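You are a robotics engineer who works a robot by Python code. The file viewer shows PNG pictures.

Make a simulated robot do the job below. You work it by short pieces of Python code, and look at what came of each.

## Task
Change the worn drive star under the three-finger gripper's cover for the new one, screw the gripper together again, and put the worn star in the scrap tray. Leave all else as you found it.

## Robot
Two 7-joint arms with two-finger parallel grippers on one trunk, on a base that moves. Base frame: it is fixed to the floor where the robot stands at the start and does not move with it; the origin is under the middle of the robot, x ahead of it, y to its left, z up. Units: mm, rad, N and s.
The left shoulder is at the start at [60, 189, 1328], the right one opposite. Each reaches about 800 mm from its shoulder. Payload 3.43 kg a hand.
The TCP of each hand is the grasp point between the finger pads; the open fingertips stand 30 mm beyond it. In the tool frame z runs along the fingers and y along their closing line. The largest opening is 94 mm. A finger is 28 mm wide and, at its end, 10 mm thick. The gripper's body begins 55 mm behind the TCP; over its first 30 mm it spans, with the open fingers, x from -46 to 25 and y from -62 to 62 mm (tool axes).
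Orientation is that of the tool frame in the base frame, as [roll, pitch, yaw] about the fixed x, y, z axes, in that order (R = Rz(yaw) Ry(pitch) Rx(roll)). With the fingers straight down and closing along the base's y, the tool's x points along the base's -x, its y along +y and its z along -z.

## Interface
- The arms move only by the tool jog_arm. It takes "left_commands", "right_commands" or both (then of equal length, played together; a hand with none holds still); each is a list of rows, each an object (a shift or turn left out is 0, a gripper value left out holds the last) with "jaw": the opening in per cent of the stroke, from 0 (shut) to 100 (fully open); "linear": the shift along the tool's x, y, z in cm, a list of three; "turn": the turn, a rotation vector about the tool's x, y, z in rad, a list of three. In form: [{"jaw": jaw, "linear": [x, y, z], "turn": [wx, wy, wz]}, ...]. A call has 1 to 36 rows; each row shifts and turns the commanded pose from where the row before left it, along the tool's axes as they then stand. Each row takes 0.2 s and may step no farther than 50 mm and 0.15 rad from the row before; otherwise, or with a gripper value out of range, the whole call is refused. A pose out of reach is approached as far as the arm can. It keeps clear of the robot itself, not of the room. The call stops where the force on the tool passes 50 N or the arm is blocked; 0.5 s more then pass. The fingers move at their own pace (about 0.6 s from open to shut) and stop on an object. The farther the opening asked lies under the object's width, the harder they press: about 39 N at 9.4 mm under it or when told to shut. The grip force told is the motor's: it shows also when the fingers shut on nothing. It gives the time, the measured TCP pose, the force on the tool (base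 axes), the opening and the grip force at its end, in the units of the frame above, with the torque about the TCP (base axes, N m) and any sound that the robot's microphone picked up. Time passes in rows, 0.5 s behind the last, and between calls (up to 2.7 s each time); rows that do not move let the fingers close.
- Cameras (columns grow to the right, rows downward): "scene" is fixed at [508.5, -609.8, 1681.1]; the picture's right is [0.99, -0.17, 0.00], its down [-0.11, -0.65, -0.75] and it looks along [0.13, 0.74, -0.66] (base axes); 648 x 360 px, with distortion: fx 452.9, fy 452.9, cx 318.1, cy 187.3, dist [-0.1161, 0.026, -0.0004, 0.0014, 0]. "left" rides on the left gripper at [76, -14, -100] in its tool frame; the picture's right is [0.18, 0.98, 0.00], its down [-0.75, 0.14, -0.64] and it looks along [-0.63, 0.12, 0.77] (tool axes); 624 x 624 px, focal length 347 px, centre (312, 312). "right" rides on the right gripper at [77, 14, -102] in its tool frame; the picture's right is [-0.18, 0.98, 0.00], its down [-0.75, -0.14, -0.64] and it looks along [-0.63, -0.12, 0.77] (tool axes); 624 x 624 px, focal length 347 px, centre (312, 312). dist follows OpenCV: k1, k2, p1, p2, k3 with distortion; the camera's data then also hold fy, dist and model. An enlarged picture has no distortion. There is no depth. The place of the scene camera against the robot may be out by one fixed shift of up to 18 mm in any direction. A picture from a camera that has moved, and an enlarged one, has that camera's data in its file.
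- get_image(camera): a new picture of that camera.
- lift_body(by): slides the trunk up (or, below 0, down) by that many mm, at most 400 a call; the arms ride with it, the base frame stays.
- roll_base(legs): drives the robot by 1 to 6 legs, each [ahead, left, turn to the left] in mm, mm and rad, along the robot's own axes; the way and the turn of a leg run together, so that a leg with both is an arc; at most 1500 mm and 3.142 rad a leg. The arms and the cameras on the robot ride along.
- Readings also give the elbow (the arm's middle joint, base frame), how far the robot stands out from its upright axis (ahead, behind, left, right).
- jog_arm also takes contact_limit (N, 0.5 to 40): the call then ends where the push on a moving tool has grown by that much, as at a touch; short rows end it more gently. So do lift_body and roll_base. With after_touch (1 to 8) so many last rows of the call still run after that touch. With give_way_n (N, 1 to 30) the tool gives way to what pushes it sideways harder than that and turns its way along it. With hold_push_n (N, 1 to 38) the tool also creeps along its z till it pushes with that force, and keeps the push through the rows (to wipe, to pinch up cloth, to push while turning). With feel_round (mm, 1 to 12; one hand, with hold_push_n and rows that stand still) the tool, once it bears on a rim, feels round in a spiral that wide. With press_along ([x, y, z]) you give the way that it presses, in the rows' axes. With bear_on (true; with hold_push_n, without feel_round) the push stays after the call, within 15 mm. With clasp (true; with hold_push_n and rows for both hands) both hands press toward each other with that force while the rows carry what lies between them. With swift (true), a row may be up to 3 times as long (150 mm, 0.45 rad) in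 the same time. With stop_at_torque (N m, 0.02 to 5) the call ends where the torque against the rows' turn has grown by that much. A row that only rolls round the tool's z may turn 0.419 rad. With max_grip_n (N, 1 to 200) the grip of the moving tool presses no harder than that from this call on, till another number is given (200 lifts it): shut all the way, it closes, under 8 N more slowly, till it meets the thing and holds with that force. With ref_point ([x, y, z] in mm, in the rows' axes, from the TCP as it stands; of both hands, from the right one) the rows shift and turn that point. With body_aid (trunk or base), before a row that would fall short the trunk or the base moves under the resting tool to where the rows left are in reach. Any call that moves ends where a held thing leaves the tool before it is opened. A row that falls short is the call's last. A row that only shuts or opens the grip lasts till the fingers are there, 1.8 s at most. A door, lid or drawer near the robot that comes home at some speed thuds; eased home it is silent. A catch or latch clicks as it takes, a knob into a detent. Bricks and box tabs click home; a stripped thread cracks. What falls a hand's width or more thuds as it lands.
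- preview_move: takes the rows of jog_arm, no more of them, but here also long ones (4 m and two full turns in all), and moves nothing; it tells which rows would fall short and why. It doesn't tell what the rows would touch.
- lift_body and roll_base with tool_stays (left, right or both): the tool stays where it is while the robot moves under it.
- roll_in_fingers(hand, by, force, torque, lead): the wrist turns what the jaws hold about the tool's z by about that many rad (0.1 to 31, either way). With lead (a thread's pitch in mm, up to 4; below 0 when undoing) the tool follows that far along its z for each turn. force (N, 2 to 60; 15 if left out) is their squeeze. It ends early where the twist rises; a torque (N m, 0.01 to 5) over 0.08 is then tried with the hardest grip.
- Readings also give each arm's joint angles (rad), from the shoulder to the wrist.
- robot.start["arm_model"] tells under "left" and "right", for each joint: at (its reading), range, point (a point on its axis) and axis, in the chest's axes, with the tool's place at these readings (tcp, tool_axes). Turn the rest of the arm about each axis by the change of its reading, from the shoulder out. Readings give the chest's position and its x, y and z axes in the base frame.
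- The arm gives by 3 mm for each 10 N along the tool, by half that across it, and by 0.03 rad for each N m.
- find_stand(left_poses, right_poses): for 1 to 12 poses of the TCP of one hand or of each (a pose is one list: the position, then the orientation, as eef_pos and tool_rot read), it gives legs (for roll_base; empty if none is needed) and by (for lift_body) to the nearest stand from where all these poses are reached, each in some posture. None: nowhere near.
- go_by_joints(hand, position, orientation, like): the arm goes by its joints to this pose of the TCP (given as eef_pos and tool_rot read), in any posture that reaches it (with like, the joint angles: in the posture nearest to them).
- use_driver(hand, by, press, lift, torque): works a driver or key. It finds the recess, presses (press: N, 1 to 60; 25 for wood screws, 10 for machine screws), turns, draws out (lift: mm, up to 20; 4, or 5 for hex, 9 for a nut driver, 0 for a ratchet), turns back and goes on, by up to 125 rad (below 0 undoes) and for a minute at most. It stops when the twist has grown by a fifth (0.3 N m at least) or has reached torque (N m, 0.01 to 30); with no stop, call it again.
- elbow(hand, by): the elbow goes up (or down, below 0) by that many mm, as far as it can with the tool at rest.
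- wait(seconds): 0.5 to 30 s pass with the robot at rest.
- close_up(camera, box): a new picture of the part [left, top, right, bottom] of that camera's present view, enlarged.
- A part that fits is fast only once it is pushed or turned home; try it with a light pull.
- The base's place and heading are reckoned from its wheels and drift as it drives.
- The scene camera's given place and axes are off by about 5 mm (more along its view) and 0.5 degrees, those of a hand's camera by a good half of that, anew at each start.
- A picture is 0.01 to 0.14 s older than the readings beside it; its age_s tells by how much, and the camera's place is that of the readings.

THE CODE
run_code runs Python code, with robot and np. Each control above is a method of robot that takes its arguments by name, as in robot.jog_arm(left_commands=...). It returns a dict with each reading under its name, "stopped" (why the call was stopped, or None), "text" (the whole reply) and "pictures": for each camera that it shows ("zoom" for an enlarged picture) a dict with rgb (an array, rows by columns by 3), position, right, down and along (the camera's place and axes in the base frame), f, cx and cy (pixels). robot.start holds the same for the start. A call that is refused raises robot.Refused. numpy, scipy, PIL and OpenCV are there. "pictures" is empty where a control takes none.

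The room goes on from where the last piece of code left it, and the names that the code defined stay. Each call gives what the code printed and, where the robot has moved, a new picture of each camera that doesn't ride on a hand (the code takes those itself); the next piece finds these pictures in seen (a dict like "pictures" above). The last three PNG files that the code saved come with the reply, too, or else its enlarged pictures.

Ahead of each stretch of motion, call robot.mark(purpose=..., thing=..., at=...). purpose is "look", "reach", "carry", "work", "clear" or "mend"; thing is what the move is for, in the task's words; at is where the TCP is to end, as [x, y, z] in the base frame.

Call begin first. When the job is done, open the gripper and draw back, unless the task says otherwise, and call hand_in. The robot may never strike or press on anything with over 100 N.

Request:
begin()

```text
The code runs in /workdir/runs/start0.
t: 0.0
left_eef_pos: [269.9, 478.4, 1170.8]
left_tool_rot: [3.141, -0.002, -3.14]
left_contact_force: [0.6, -1.0, -0.3]
left_wrist_torque: [0.0, 0.02, 0.0]
left_opening: 94.0
left_finger_force: 0.1
left_joint angles: [0.946, 0.291, 0.408, 1.834, 0.0, 0.607, -0.946]
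left_elbow: [162.5, 327.4, 1579.6]
right_eef_pos: [364.8, -376.8, 1180.2]
right_tool_rot: [-3.141, 0.001, -3.141]
right_contact_force: [1.2, -0.2, -0.5]
right_wrist_torque: [-0.02, 0.0, 0.02]
right_opening: 94.0
right_finger_force: 0.0
right_joint angles: [0.553, 0.316, 0.325, 1.881, 0.0, 0.62, -0.553]
right_elbow: [202.7, -280.3, 1588.8]
trunk travel left (down, up): [-900.0, 90.0]
robot x, y, heading: [1.0, -1.3, 0.001]
stands out: [420.0, 230.0, 541.0, 438.0]
chest position: [1.5, 0.6, 1327.4]
chest axes: [[1.0, 0.0, -0.001], [0.0, 1.0, -0.0003], [0.001, 0.0003, 1.0]]
at 0 s; pictures: scene
```

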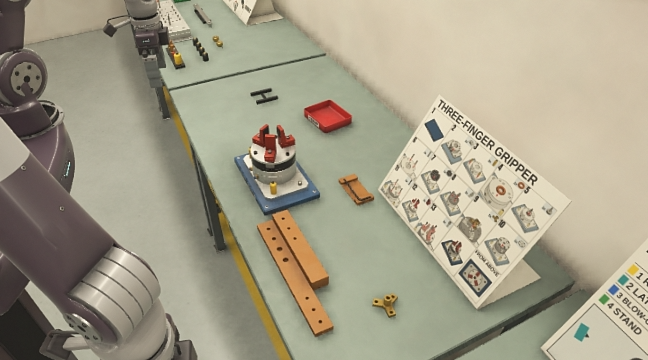

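```python
from PIL import Image
import json
print({k:v for k,v in robot.start.items() if k not in('pictures','text')})
def save(p,name):
    Image.fromarray(p['rgb']).save(name)
r=robot.close_up(camera='scene',box=[370,85,590,315]); z=r['pictures']['zoom']; print(z['rgb'].shape,{k:v for k,v in z.items() if k!='rgb'}); save(z,'a.png')
r=robot.close_up(camera='scene',box=[220,110,330,220]); save(r['pictures']['zoom'],'b.png')
r=robot.close_up(camera='scene',box=[240,160,420,340]); save(r['pictures']['zoom'],'c.png')
```

```text
{'stopped': None, 't': 0.0, 'left_eef_pos': [269.9, 478.4, 1170.8], 'left_tool_rot': [3.141, -0.002, -3.14], 'left_contact_force': [0.6, -1.0, -0.3], 'left_wrist_torque': [0.0, 0.02, 0.0], 'left_opening': 94.0, 'left_finger_force': 0.1, 'left_joint angles': [0.946, 0.291, 0.408, 1.834, 0.0, 0.607, -0.946], 'left_elbow': [162.5, 327.4, 1579.6], 'right_eef_pos': [364.8, -376.8, 1180.2], 'right_tool_rot': [-3.141, 0.001, -3.141], 'right_contact_force': [1.2, -0.2, -0.5], 'right_wrist_torque': [-0.02, 0.0, 0.02], 'right_opening': 94.0, 'right_finger_force': 0.0, 'right_joint angles': [0.553, 0.316, 0.325, 1.881, 0.0, 0.62, -0.553], 'right_elbow': [202.7, -280.3, 1588.8], 'trunk travel left (down, up)': [-900.0, 90.0], 'robot x, y, heading': [1.0, -1.3, 0.001], 'stands out': [420.0, 230.0, 541.0, 438.0], 'chest position': [1.5, 0.6, 1327.4], 'chest axes': [[1.0, 0.0, -0.001], [0.0, 1.0, -0.0003], [0.001, 0.0003, 1.0]], 'arm_model': {'left': {'at': [0.94667, 0.29112, 0.40858, 1.83382, -0.00017, 0.60807, -0.94667], 'range': [[-2.25147, 2.25147], [-0.31416, 2.70526], [-0.45379, 1.65806], [0.03491, 2.56563], [-2.86234, 2.86234], [-2.00713, 0.95993], [-3.00197, 3.00197]], 'point': [[58.8, 188.5, -99.5], [58.7, 188.4, 0.5], [85.2, 225.4, 152.6], [160.3, 329.8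, 251.9], [205.9, 393.1, 200.7], [267.5, 478.4, 49.8], [267.5, 478.4, -20.2]], 'axis': [[-0.001, -0.0003, 1.0], [-0.8114, 0.5844, -0.0006], [-0.8114, 0.5844, -0.0006], [-0.8114, 0.5844, -0.0006], [-0.3347, -0.4638, 0.8203], [-0.8114, 0.5845, -0.0006], [-0.0009, -0.0002, 1.0]], 'slides': [False, False, False, False, False, False, False], 'tcp': [267.6, 478.4, -155.2], 'tool_axes': [[-1.0, 0.0001, -0.0009], [0.0001, 1.0, 0.0002], [0.0009, 0.0002, -1.0]]}, 'right': {'at': [0.55327, 0.3159, 0.32411, 1.88199, -0.00017, 0.61924, -0.55327], 'range': [[-2.25147, 2.25147], [-0.31416, 2.70526], [-0.45379, 1.65806], [0.03491, 2.56563], [-2.86234, 2.86234], [-2.00713, 0.95993], [-3.00197, 3.00197]], 'point': [[58.8, -189.2, -99.6], [58.7, -189.2, 0.4], [100.5, -215.2, 151.3], [204.7, -279.7, 258.1], [271.6, -320.9, 207.8], [362.6, -377.0, 58.1], [362.7, -377.0, -11.9]], 'axis': [[0.001, 0.0003, -1.0], [0.5255, 0.8508, 0.0008], [0.5255, 0.8508, 0.0008], [0.5255, 0.8508, 0.0008], [0.4949, -0.305, -0.8137], [0.5254, 0.8509, 0.0006], [0.0013, -0.0001, -1.0]], 'slides': [False, False, False, False, False, False, False], 'tcp': [362.9, -377.0, -146.9], 'tool_axes': [[-1.0, -0.0001, -0.0013], [-0.0001, 1.0, -0.0001], [0.0013, -0.0001, -1.0]]}}}
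(359, 648, 3) {'position': array([ 508.5, -609.8, 1681.1]), 'right': array([ 0.9855, -0.1697,  0.    ]), 'down': array([-0.1127, -0.6549, -0.7472]), 'along': array([ 0.1268,  0.7364, -0.6646]), 'f': 674.1, 'cx': 103.7, 'cy': 159.3, 'age_s': 0.026}
at 0 s; pictures: a.png, b.png, c.png
```

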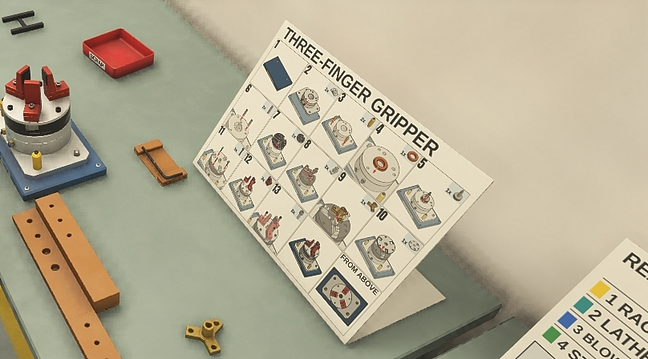

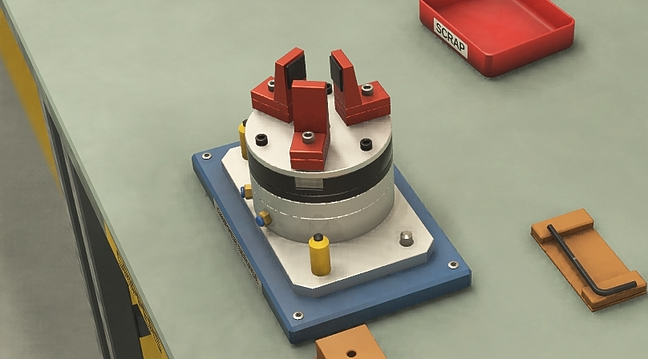

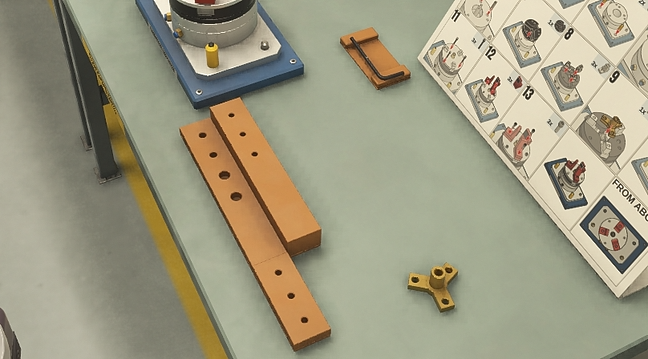

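```python
def zoom(cam,box,name=None,scale=1):
    r=robot.close_up(camera=cam,box=list(box)); z=r['pictures']['zoom']
    if name:
        im=Image.fromarray(z['rgb'])
        if scale!=1: im=im.resize((int(im.width*scale),int(im.height*scale)),Image.LANCZOS)
        im.save(name)
    return z
import cv2
def mosaic(cam,box,w=108,h=60):
    # returns list of zooms
    pass
S0=robot.start['pictures']['scene']; print({k:v for k,v in S0.items() if k!='rgb'})
za=zoom('scene',[400,110,508,170],'a.png',2)
zb=zoom('scene',[375,155,483,215],'b.png',2)
zc=zoom('scene',[460,150,568,210],'c.png',2)
```

```text
{'position': array([ 508.5, -609.8, 1681.1]), 'right': array([ 0.9855, -0.1697,  0.    ]), 'down': array([-0.1127, -0.6549, -0.7472]), 'along': array([ 0.1268,  0.7364, -0.6646]), 'f': 452.9, 'cx': 318.1, 'cy': 187.3, 'fy': 452.9, 'dist': array([-0.1161,  0.026 , -0.0004,  0.0014,  0.    ]), 'model': 'radial', 'age_s': 0.026}
at 0 s; pictures: a.png, b.png, c.png
```

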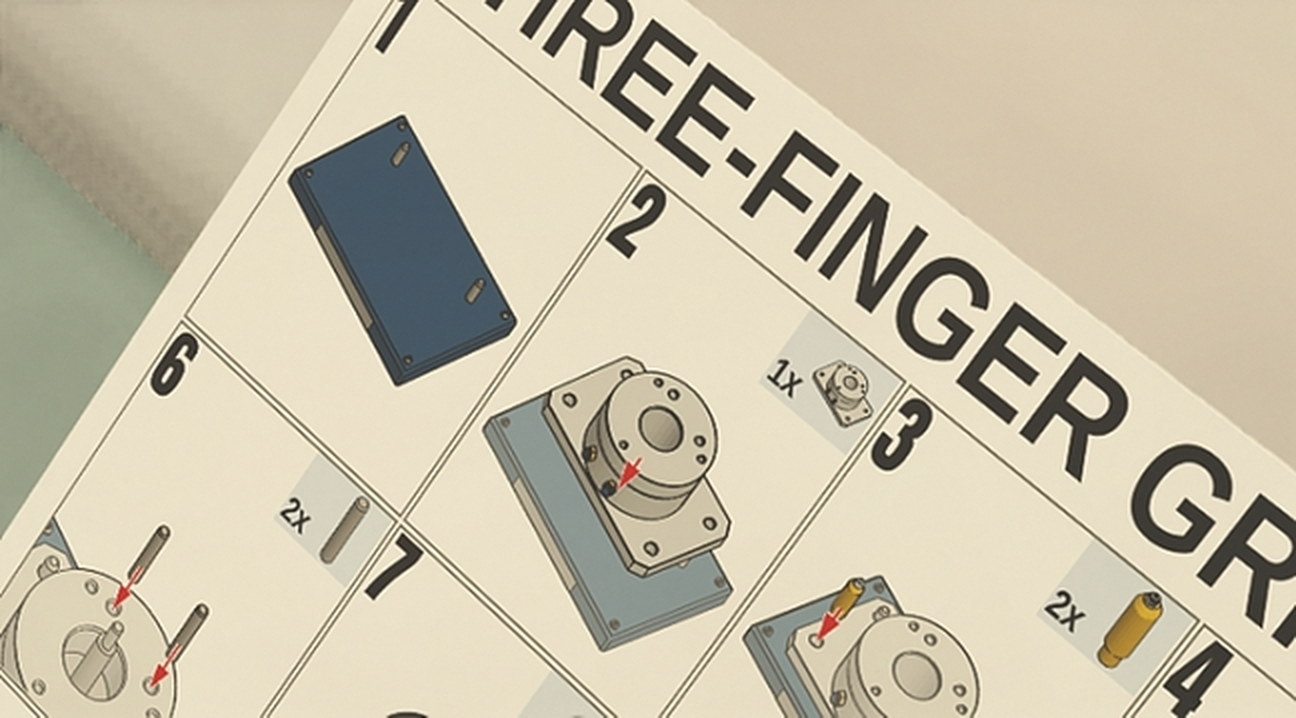

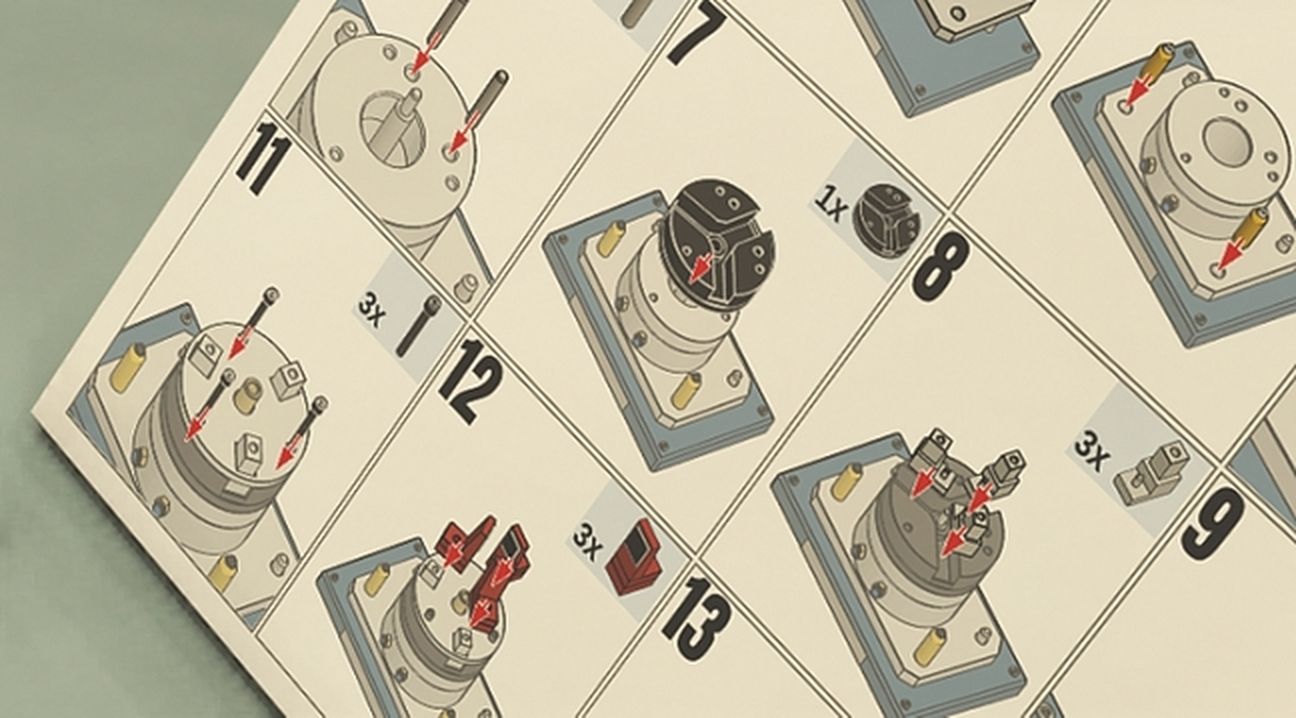

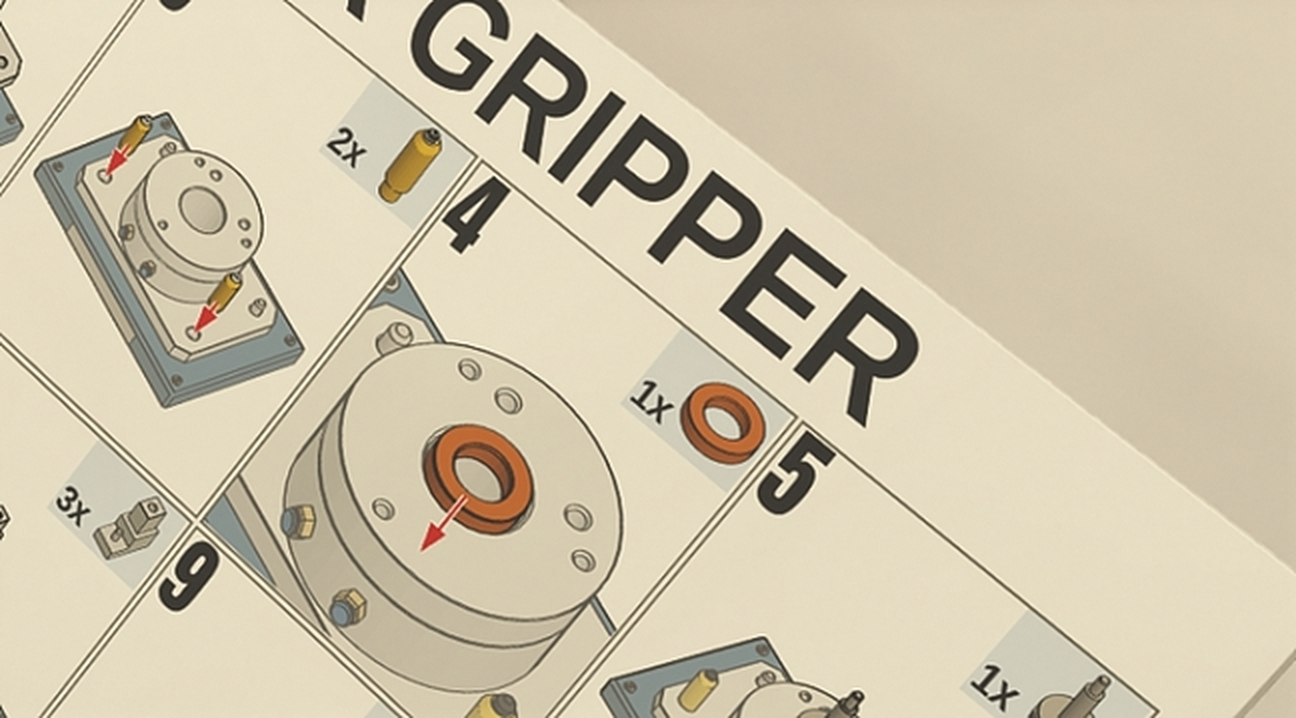

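```python
za=zoom('scene',[445,200,553,260],'a.png',2)
zb=zoom('scene',[400,205,508,265],'b.png',2)
zc=zoom('scene',[425,245,533,305],'c.png',2)
```

```text
at 0 s; pictures: a.png, b.png, c.png
```

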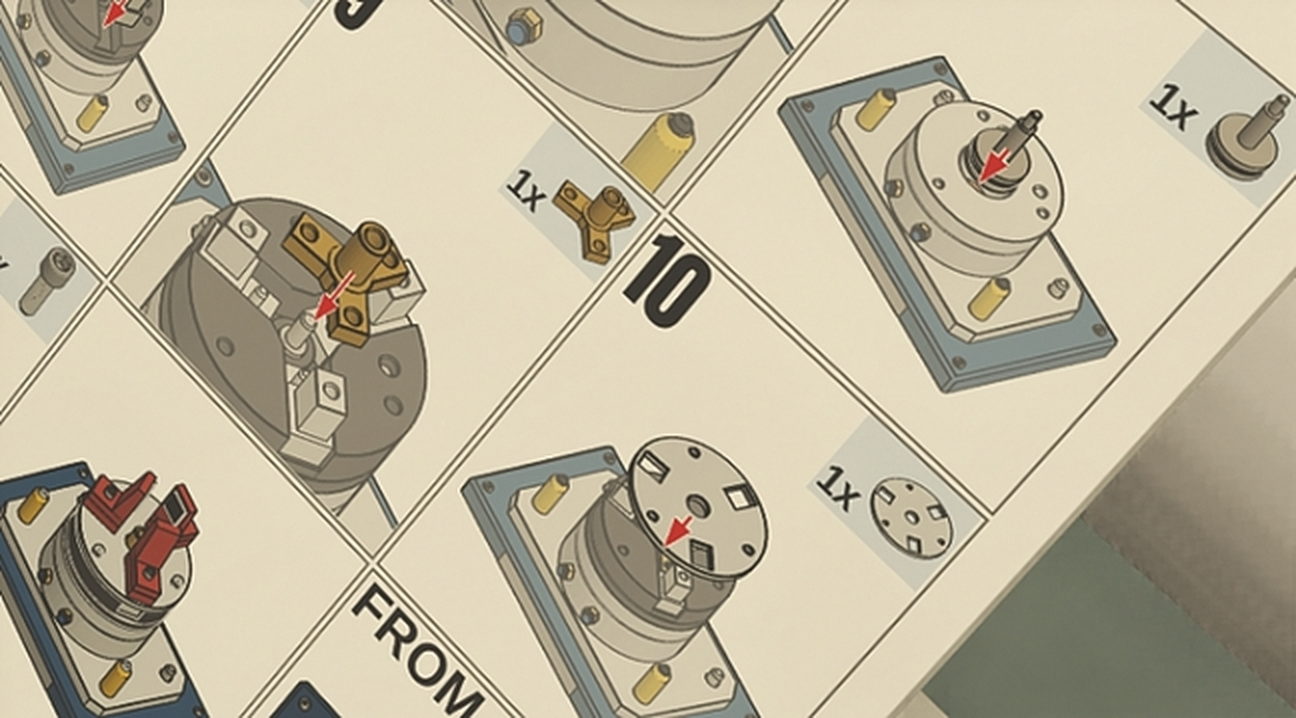

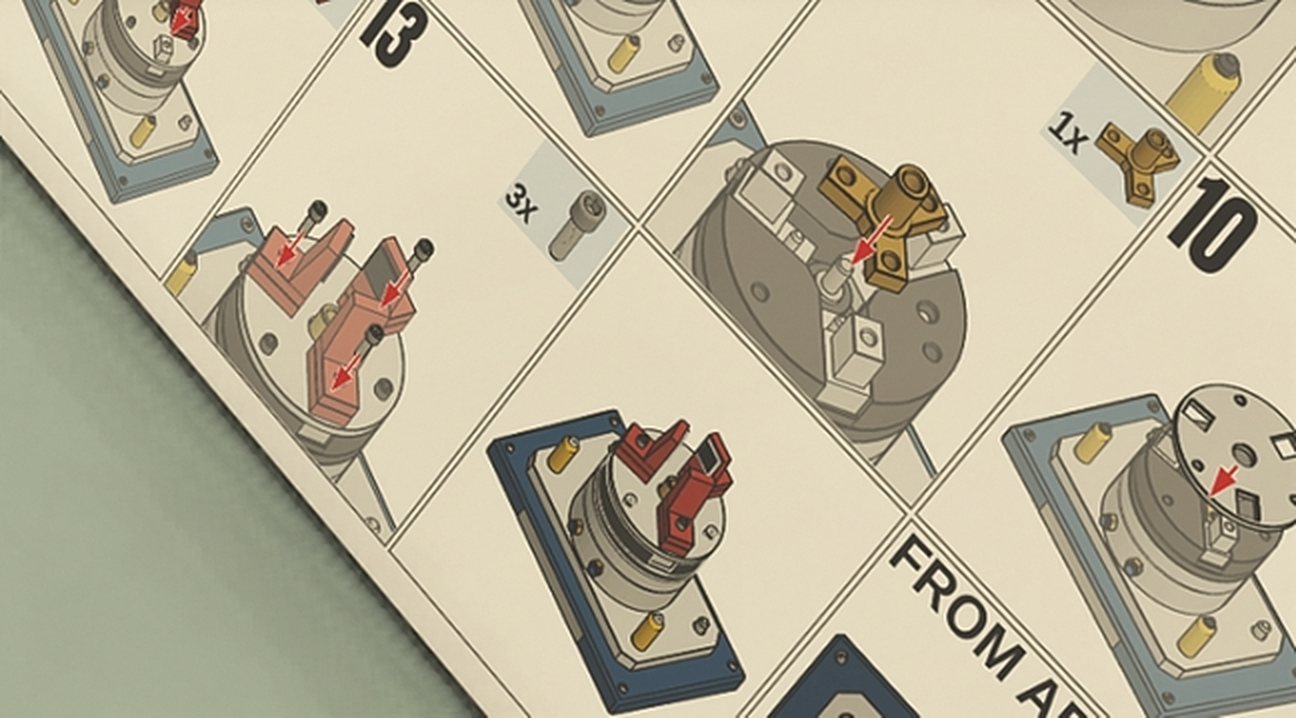

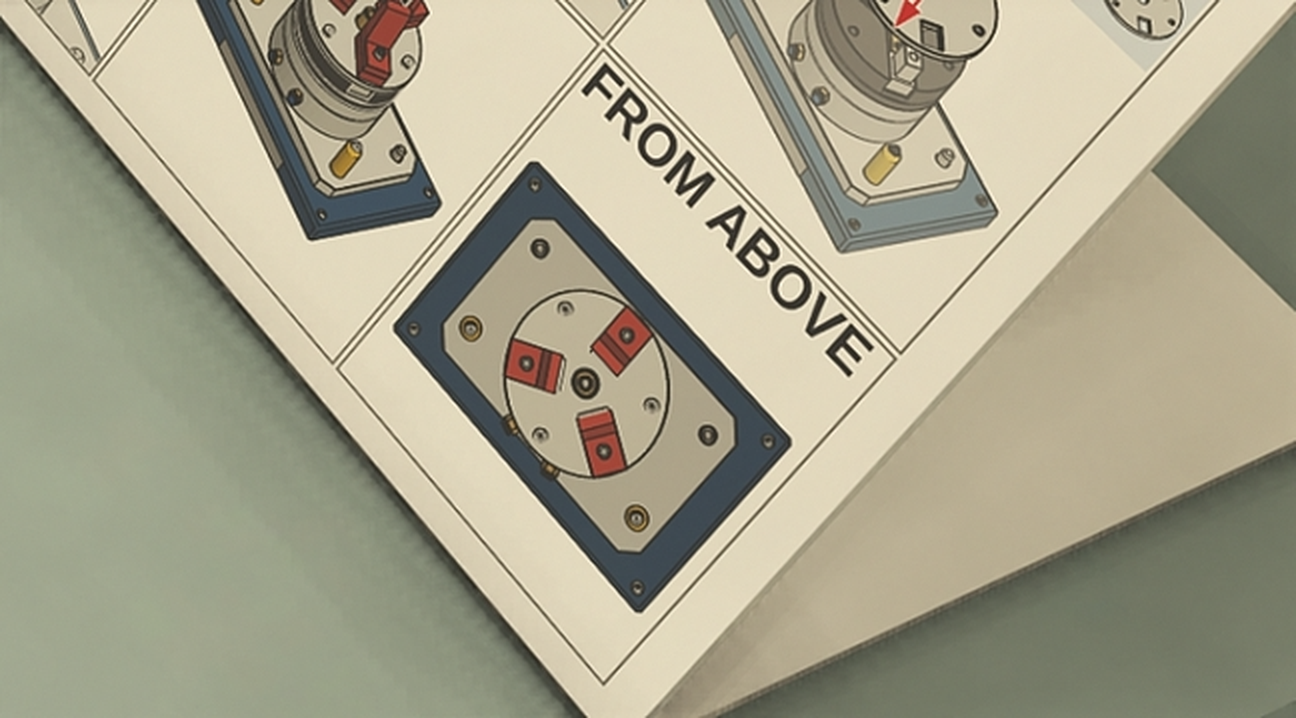

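```python
za=zoom('scene',[220,120,328,180],'a.png',2)
zb=zoom('scene',[222,160,330,220],'b.png',2)
zc=zoom('scene',[300,158,408,218],'c.png',2)
```

```text
at 0 s; pictures: a.png, b.png, c.png
```

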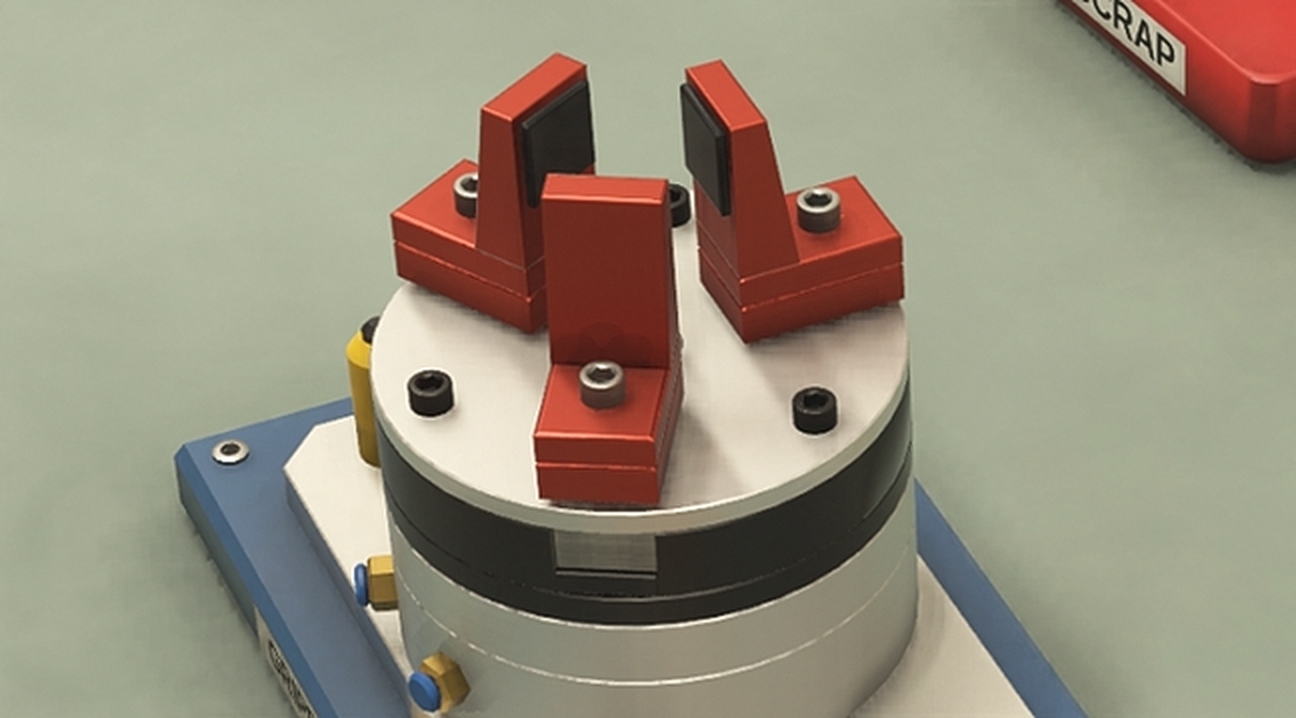

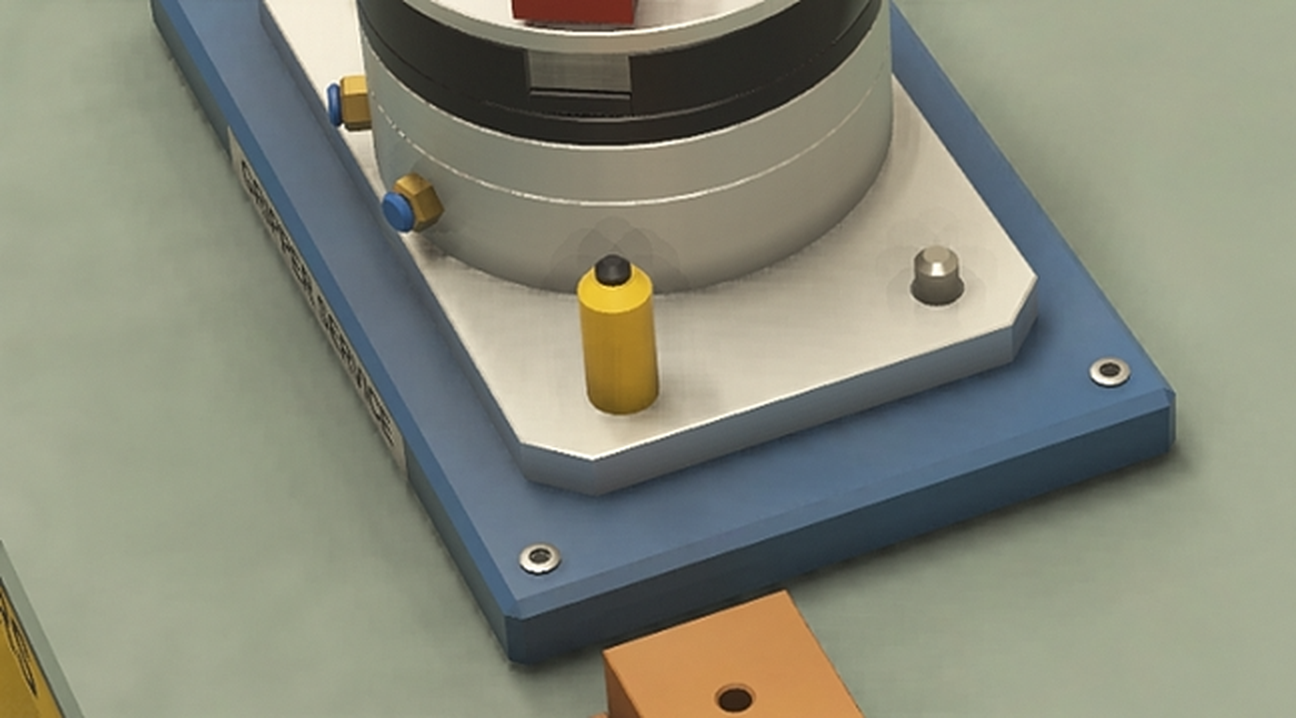

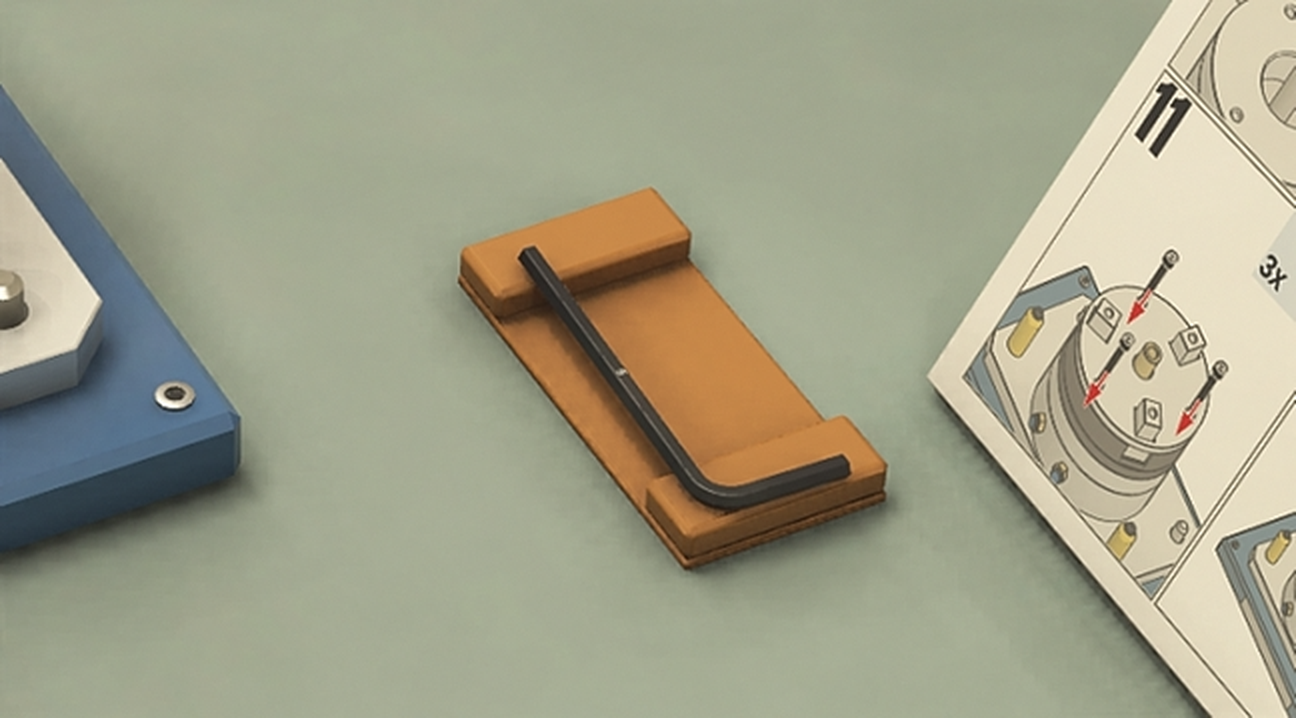

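```python
zd=zoom('scene',[245,78,353,138],'a.png',2)
ze=zoom('scene',[240,205,348,265],'b.png',2)
zf=zoom('scene',[300,280,408,340],'c.png',2)
```

```text
at 0 s; pictures: a.png, b.png, c.png
```

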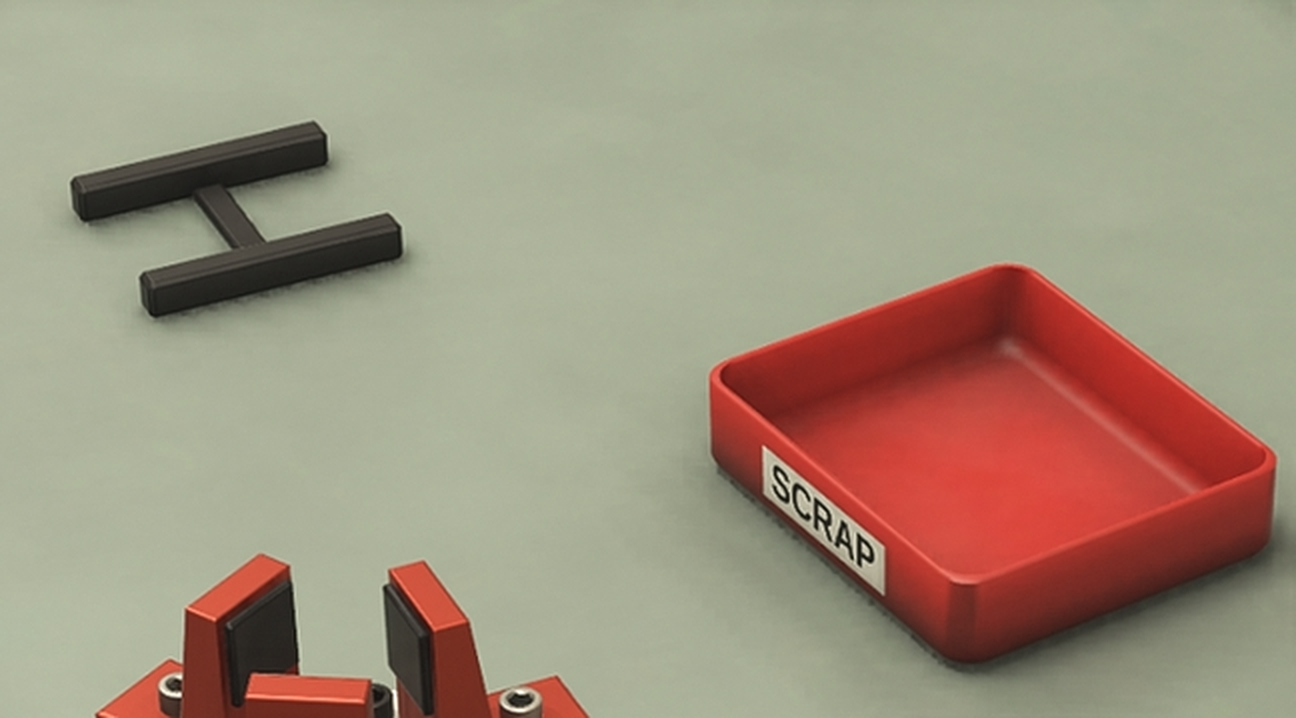

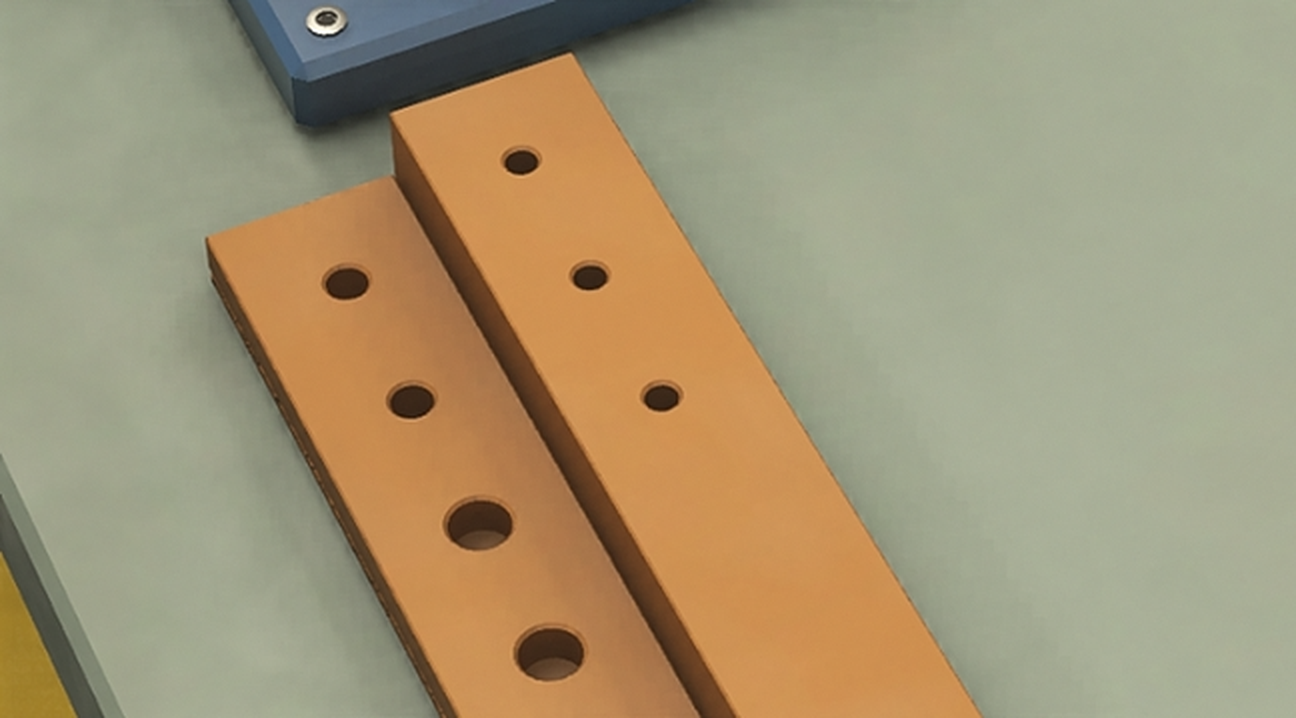

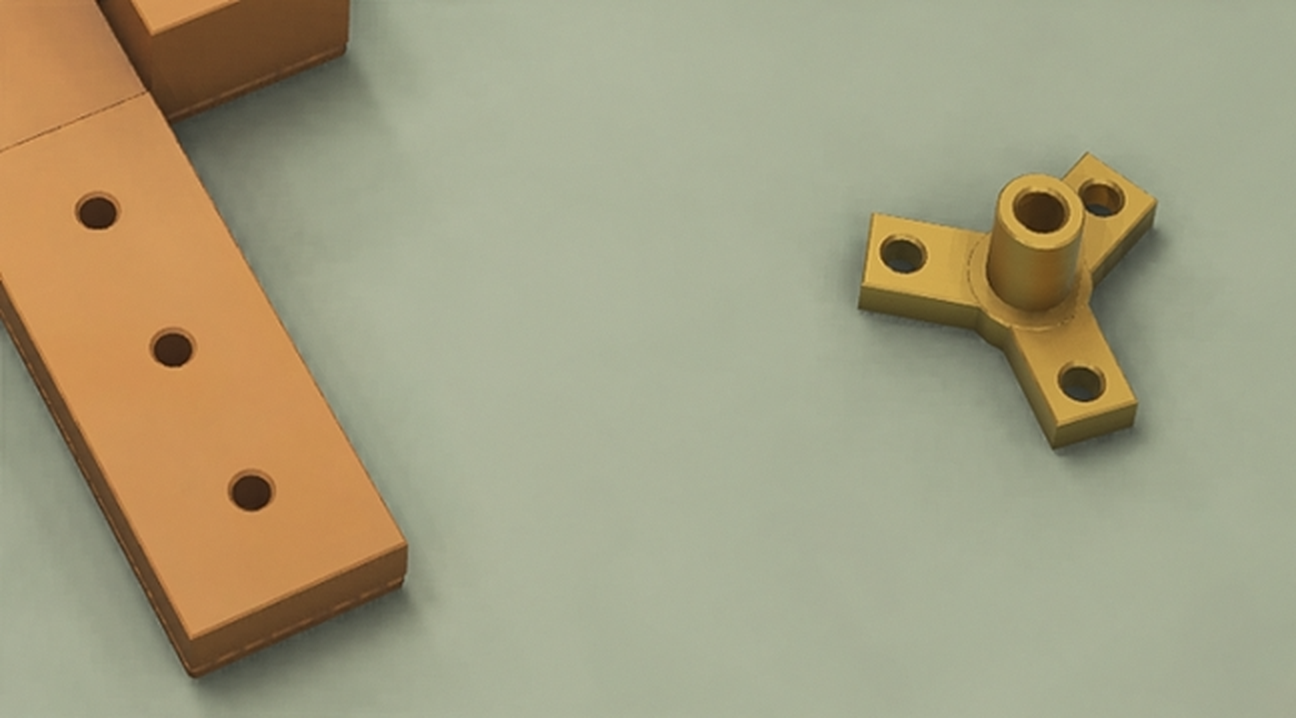

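```python
L0=robot.get_image(camera='left')['pictures']['left']; R0=robot.get_image(camera='right')['pictures']['right']
save(L0,'a.png'); save(R0,'b.png')
for p in (L0,R0): print({k:v for k,v in p.items() if k!='rgb'})
```

```text
{'position': array([ 194.2,  464.1, 1271.7]), 'right': array([-1.842e-01,  9.829e-01, -7.000e-04]), 'down': array([0.754 , 0.1418, 0.6413]), 'along': array([ 0.6304,  0.1177, -0.7672]), 'f': 347.3, 'cx': 312.0, 'cy': 312.0, 'age_s': 0.017}
{'position': array([ 287.2, -360.9, 1281.7]), 'right': array([ 0.1839,  0.9829, -0.002 ]), 'down': array([ 0.755 , -0.14  ,  0.6406]), 'along': array([ 0.6294, -0.1193, -0.7678]), 'f': 347.3, 'cx': 312.0, 'cy': 312.0, 'age_s': 0.04}
at 0 s; pictures: a.png, b.png
```

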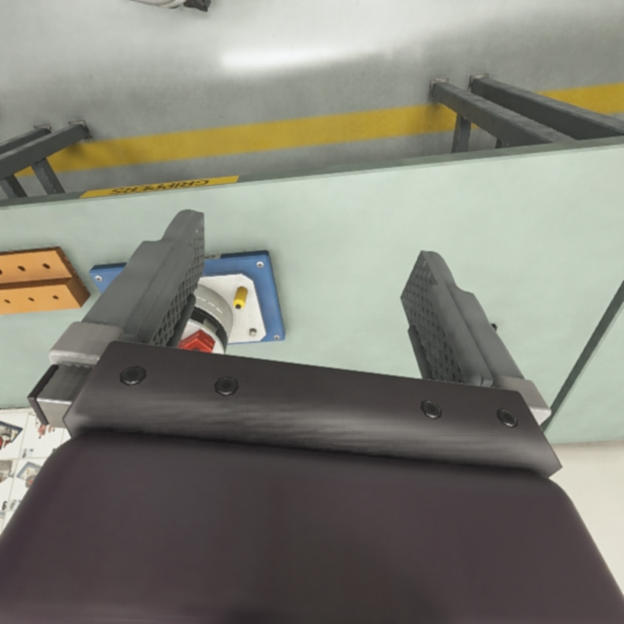

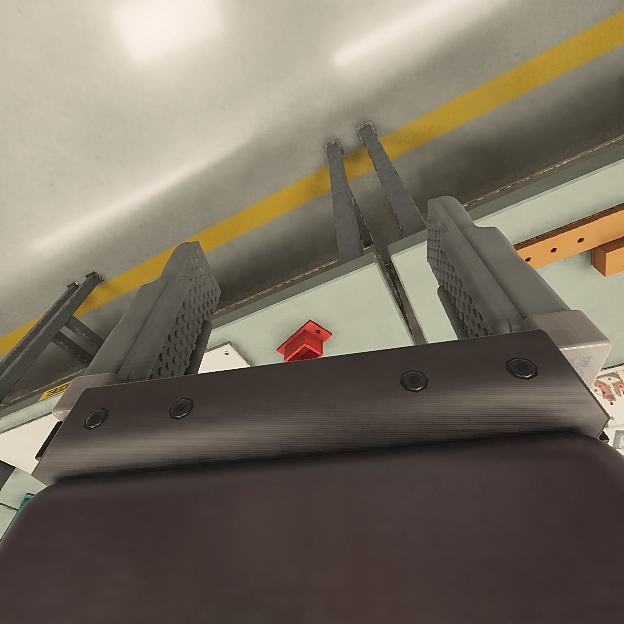

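```python
zl1=zoom('left',[190,240,294,344],'a.png',1.5)
zl2=zoom('left',[0,220,104,324],'b.png',1.5)
zr1=zoom('right',[520,190,624,294],'c.png',1.5)
print(zl1['rgb'].shape, zl1['f'])
```

```text
(624, 624, 3) 2083.7
at 0 s; pictures: a.png, b.png, c.png
```

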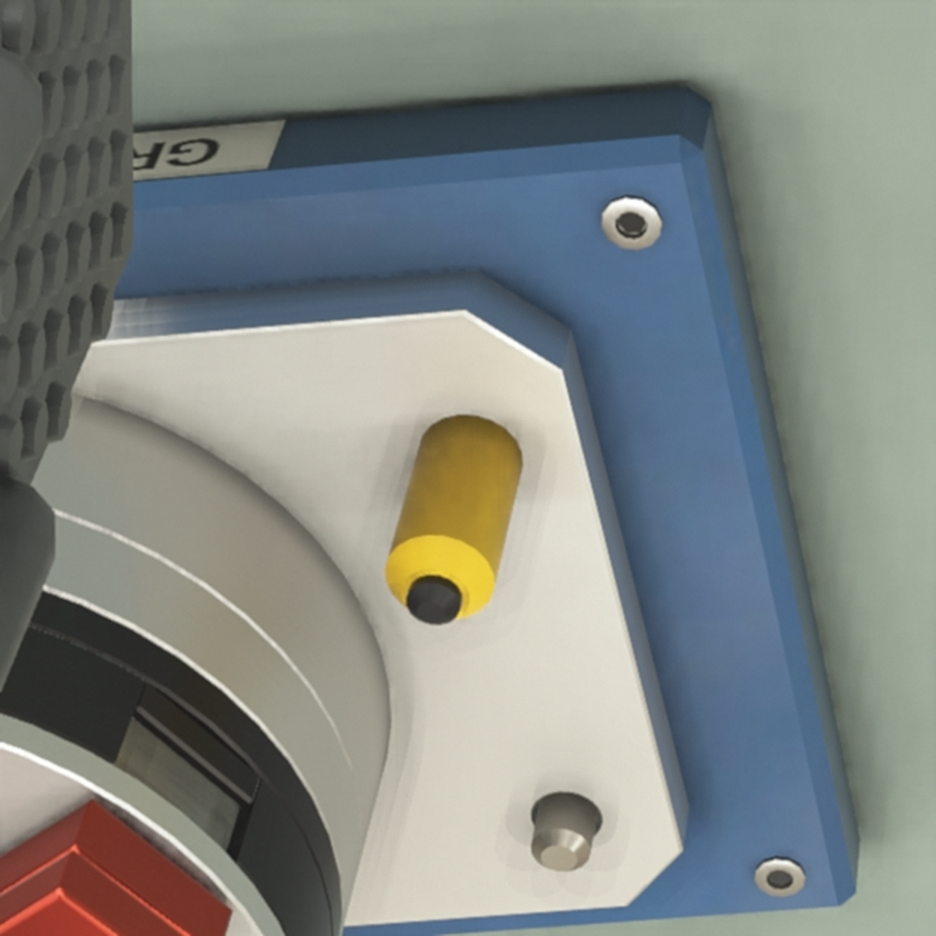

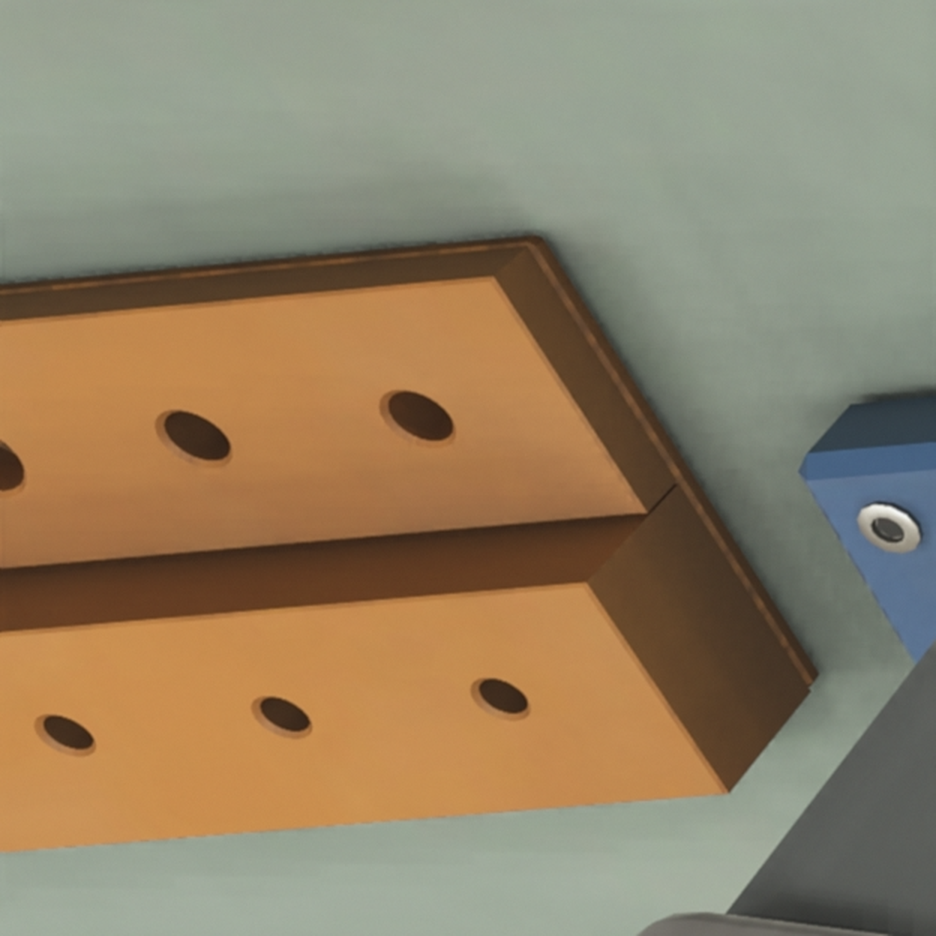

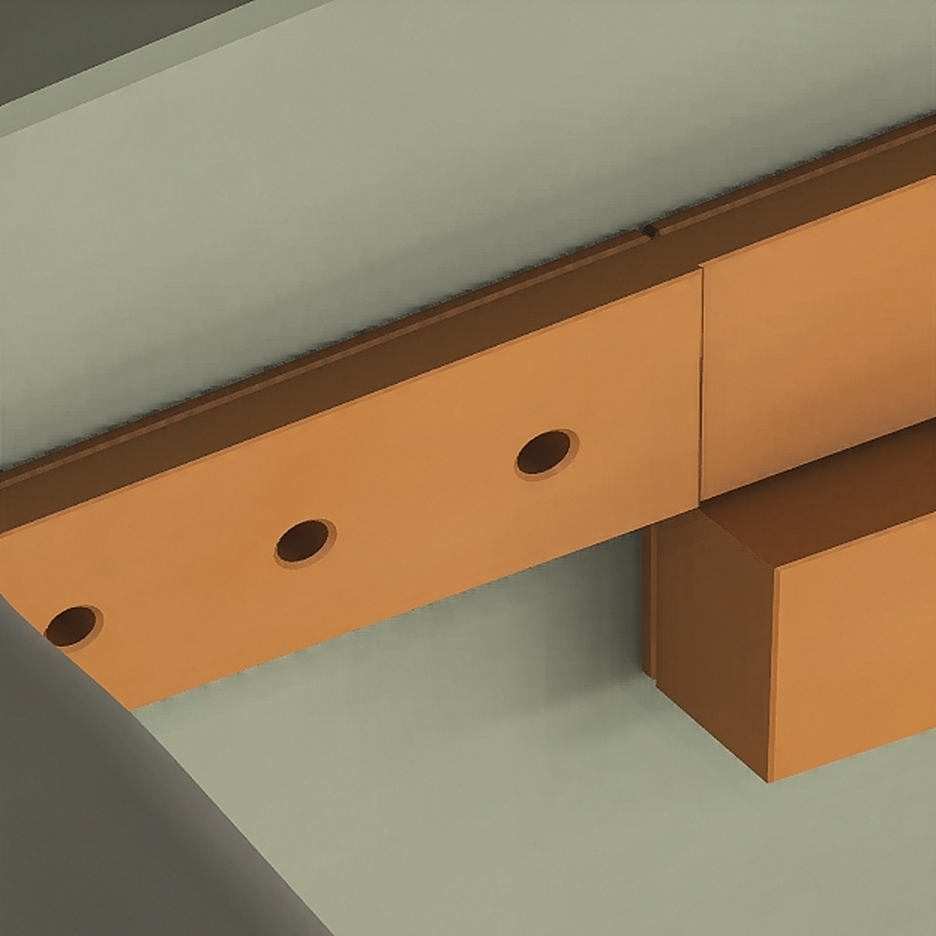

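```python
np.set_printoptions(precision=2,suppress=True,linewidth=160)
def ray(p,u,v,s=1):
    u=(u+0.5)/s-0.5; v=(v+0.5)/s-0.5
    x=(u-p['cx'])/p['f']; y=(v-p['cy'])/p.get('fy',p['f'])
    if 'dist' in p:
        pt=cv2.undistortPoints(np.array([[[x,y]]],float),np.eye(3),np.array(p['dist'],float))[0,0]; x,y=pt
    d=np.array(p['along'])+x*np.array(p['right'])+y*np.array(p['down'])
    return np.array(p['position'],float),d/np.linalg.norm(d)
def tri(*rays):
    A=np.zeros((3,3));b=np.zeros(3)
    for o,d in rays:
        M=np.eye(3)-np.outer(d,d);A+=M;b+=M@o
    X=np.linalg.solve(A,b)
    return X,[round(float(np.linalg.norm(np.cross(X-o,d))),2) for o,d in rays]
def atz(r,z):
    o,d=r; return o+d*(z-o[2])/d[2]
def proj(p,X,s=1):
    d=np.array(X)-np.array(p['position']); a=d@np.array(p['along'])
    return np.array([(p['cx']+p['f']*(d@np.array(p['right']))/a+.5)*s-.5,(p['cy']+p['f']*(d@np.array(p['down']))/a+.5)*s-.5])
Z0=dict(top=za,base=zb,key=zc,H=zd,rack=ze,star=zf)
prs={
'base screw near-left':(ray(za,230,451,2),ray(zl1,631,223,1.5)),
'base screw near-right':(ray(zb,540,557,2),ray(zl2,888,527,1.5)),
'hi1':(ray(ze,521,160,2),ray(zl2,500,697,1.5)),
'hi2':(ray(ze,589,275,2),ray(zl2,282,716,1.5)),
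'hi3':(ray(ze,661,396,2),ray(zl2,65,734,1.5)),
'lo1':(ray(ze,346,282,2),ray(zl2,417,417,1.5)),
'lo2':(ray(ze,411,399,2),ray(zl2,193,437,1.5)),
'e1':(ray(zf,97,211,2),ray(zr1,547,454,1.5)),
'e2':(ray(zf,173,347,2),ray(zr1,305,544,1.5)),
'e3':(ray(zf,252,490,2),ray(zr1,74,627,1.5)),
'hi corner':(ray(zf,155,34,2),ray(zr1,778,570,1.5)),
}
for k,v in prs.items(): print(k,*tri(*v))
```

```text
base screw near-left [454.2  443.13 877.95] [3.72, 3.72]
base screw near-right [517.16 226.85 877.64] [3.35, 3.35]
hi1 [553.03 167.55 888.25] [3.15, 3.15]
hi2 [563.01 133.16 888.34] [2.97, 2.97]
hi3 [573.06  98.57 888.31] [2.89, 2.89]
lo1 [514.63 156.57 870.47] [3.12, 3.12]
lo2 [524.64 122.16 870.62] [3.13, 3.13]
e1 [581.52 -41.6  850.69] [0.94, 0.94]
e2 [590.71 -74.16 851.79] [0.51, 0.51]
e3 [ 599.79 -106.18  852.13] [0.17, 0.17]
hi corner [596.63 -15.49 868.09] [1.69, 1.69]
at 0 s; pictures: none, as the robot has not moved
```

```python
from scipy.optimize import least_squares
from scipy.spatial.transform import Rotation as Ro
names=list(prs)
def res(x,full=False):
    sh=x[:3]; Rs=Ro.from_rotvec(x[3:6]); Rl=Ro.from_rotvec(x[6:9]); Rr=Ro.from_rotvec(x[9:12])
    out=[];P={}
    for k in names:
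        (o1,d1),(o2,d2)=prs[k]
        left=o2[1]>0
        r1=(o1+sh,Rs.apply(d1)); r2=(o2+(x[12:15] if left else x[15:18]),(Rl if left else Rr).apply(d2))
        X,_=tri(r1,r2); P[k]=X
        n=np.cross(r1[1],r2[1]); n/=np.linalg.norm(n)
        out.append((r1[0]-r2[0])@n/0.3)
    zl=np.mean([P[k][2] for k in('lo1','lo2','e1','e2','e3')]); out+=[(P[k][2]-zl)/0.4 for k in('lo1','lo2','e1','e2','e3')]
    zl=np.mean([P[k][2] for k in('hi1','hi2','hi3','hi corner')]); out+=[(P[k][2]-zl)/0.4 for k in('hi1','hi2','hi3','hi corner')]
    out.append((P[names[0]][2]-P[names[1]][2])/0.4)
    out+=list(sh/10)+list(x[3:6]/0.006)+list(x[6:12]/0.004)+list(x[12:18]/2)
    return P if full else np.array(out)
sol=least_squares(res,np.zeros(18)); print(sol.x[:3],sol.x[3:12]*1000,sol.x[12:],sol.cost)
P=res(sol.x,True)
for k in P: print(k,P[k])
SH=sol.x[:3].copy(); RS=Ro.from_rotvec(sol.x[3:6])
def sray(p,u,v,s=2):
    o,d=ray(p,u,v,s); return o+SH,RS.apply(d)
```

```text
[-9.2   1.77  5.19] [-6.15 -2.12  2.78 -2.42  2.77 -0.38 -0.74 -1.12 -6.37] [-1.74 -0.25  0.86  2.1   0.18 -1.07] 11.377174992924267
base screw near-left [446.74 440.47 879.02]
base screw near-right [510.02 225.38 878.72]
hi1 [545.88 166.48 889.4 ]
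hi2 [555.93 132.21 889.5 ]
hi3 [566.06  97.72 889.49]
lo1 [507.74 155.18 871.55]
lo2 [517.81 120.88 871.74]
e1 [570.81 -59.19 872.34]
e2 [579.94 -89.84 872.47]
e3 [ 589.03 -120.05  871.82]
hi corner [585.61 -33.68 888.55]
at 0 s; pictures: none, as the robot has not moved
```

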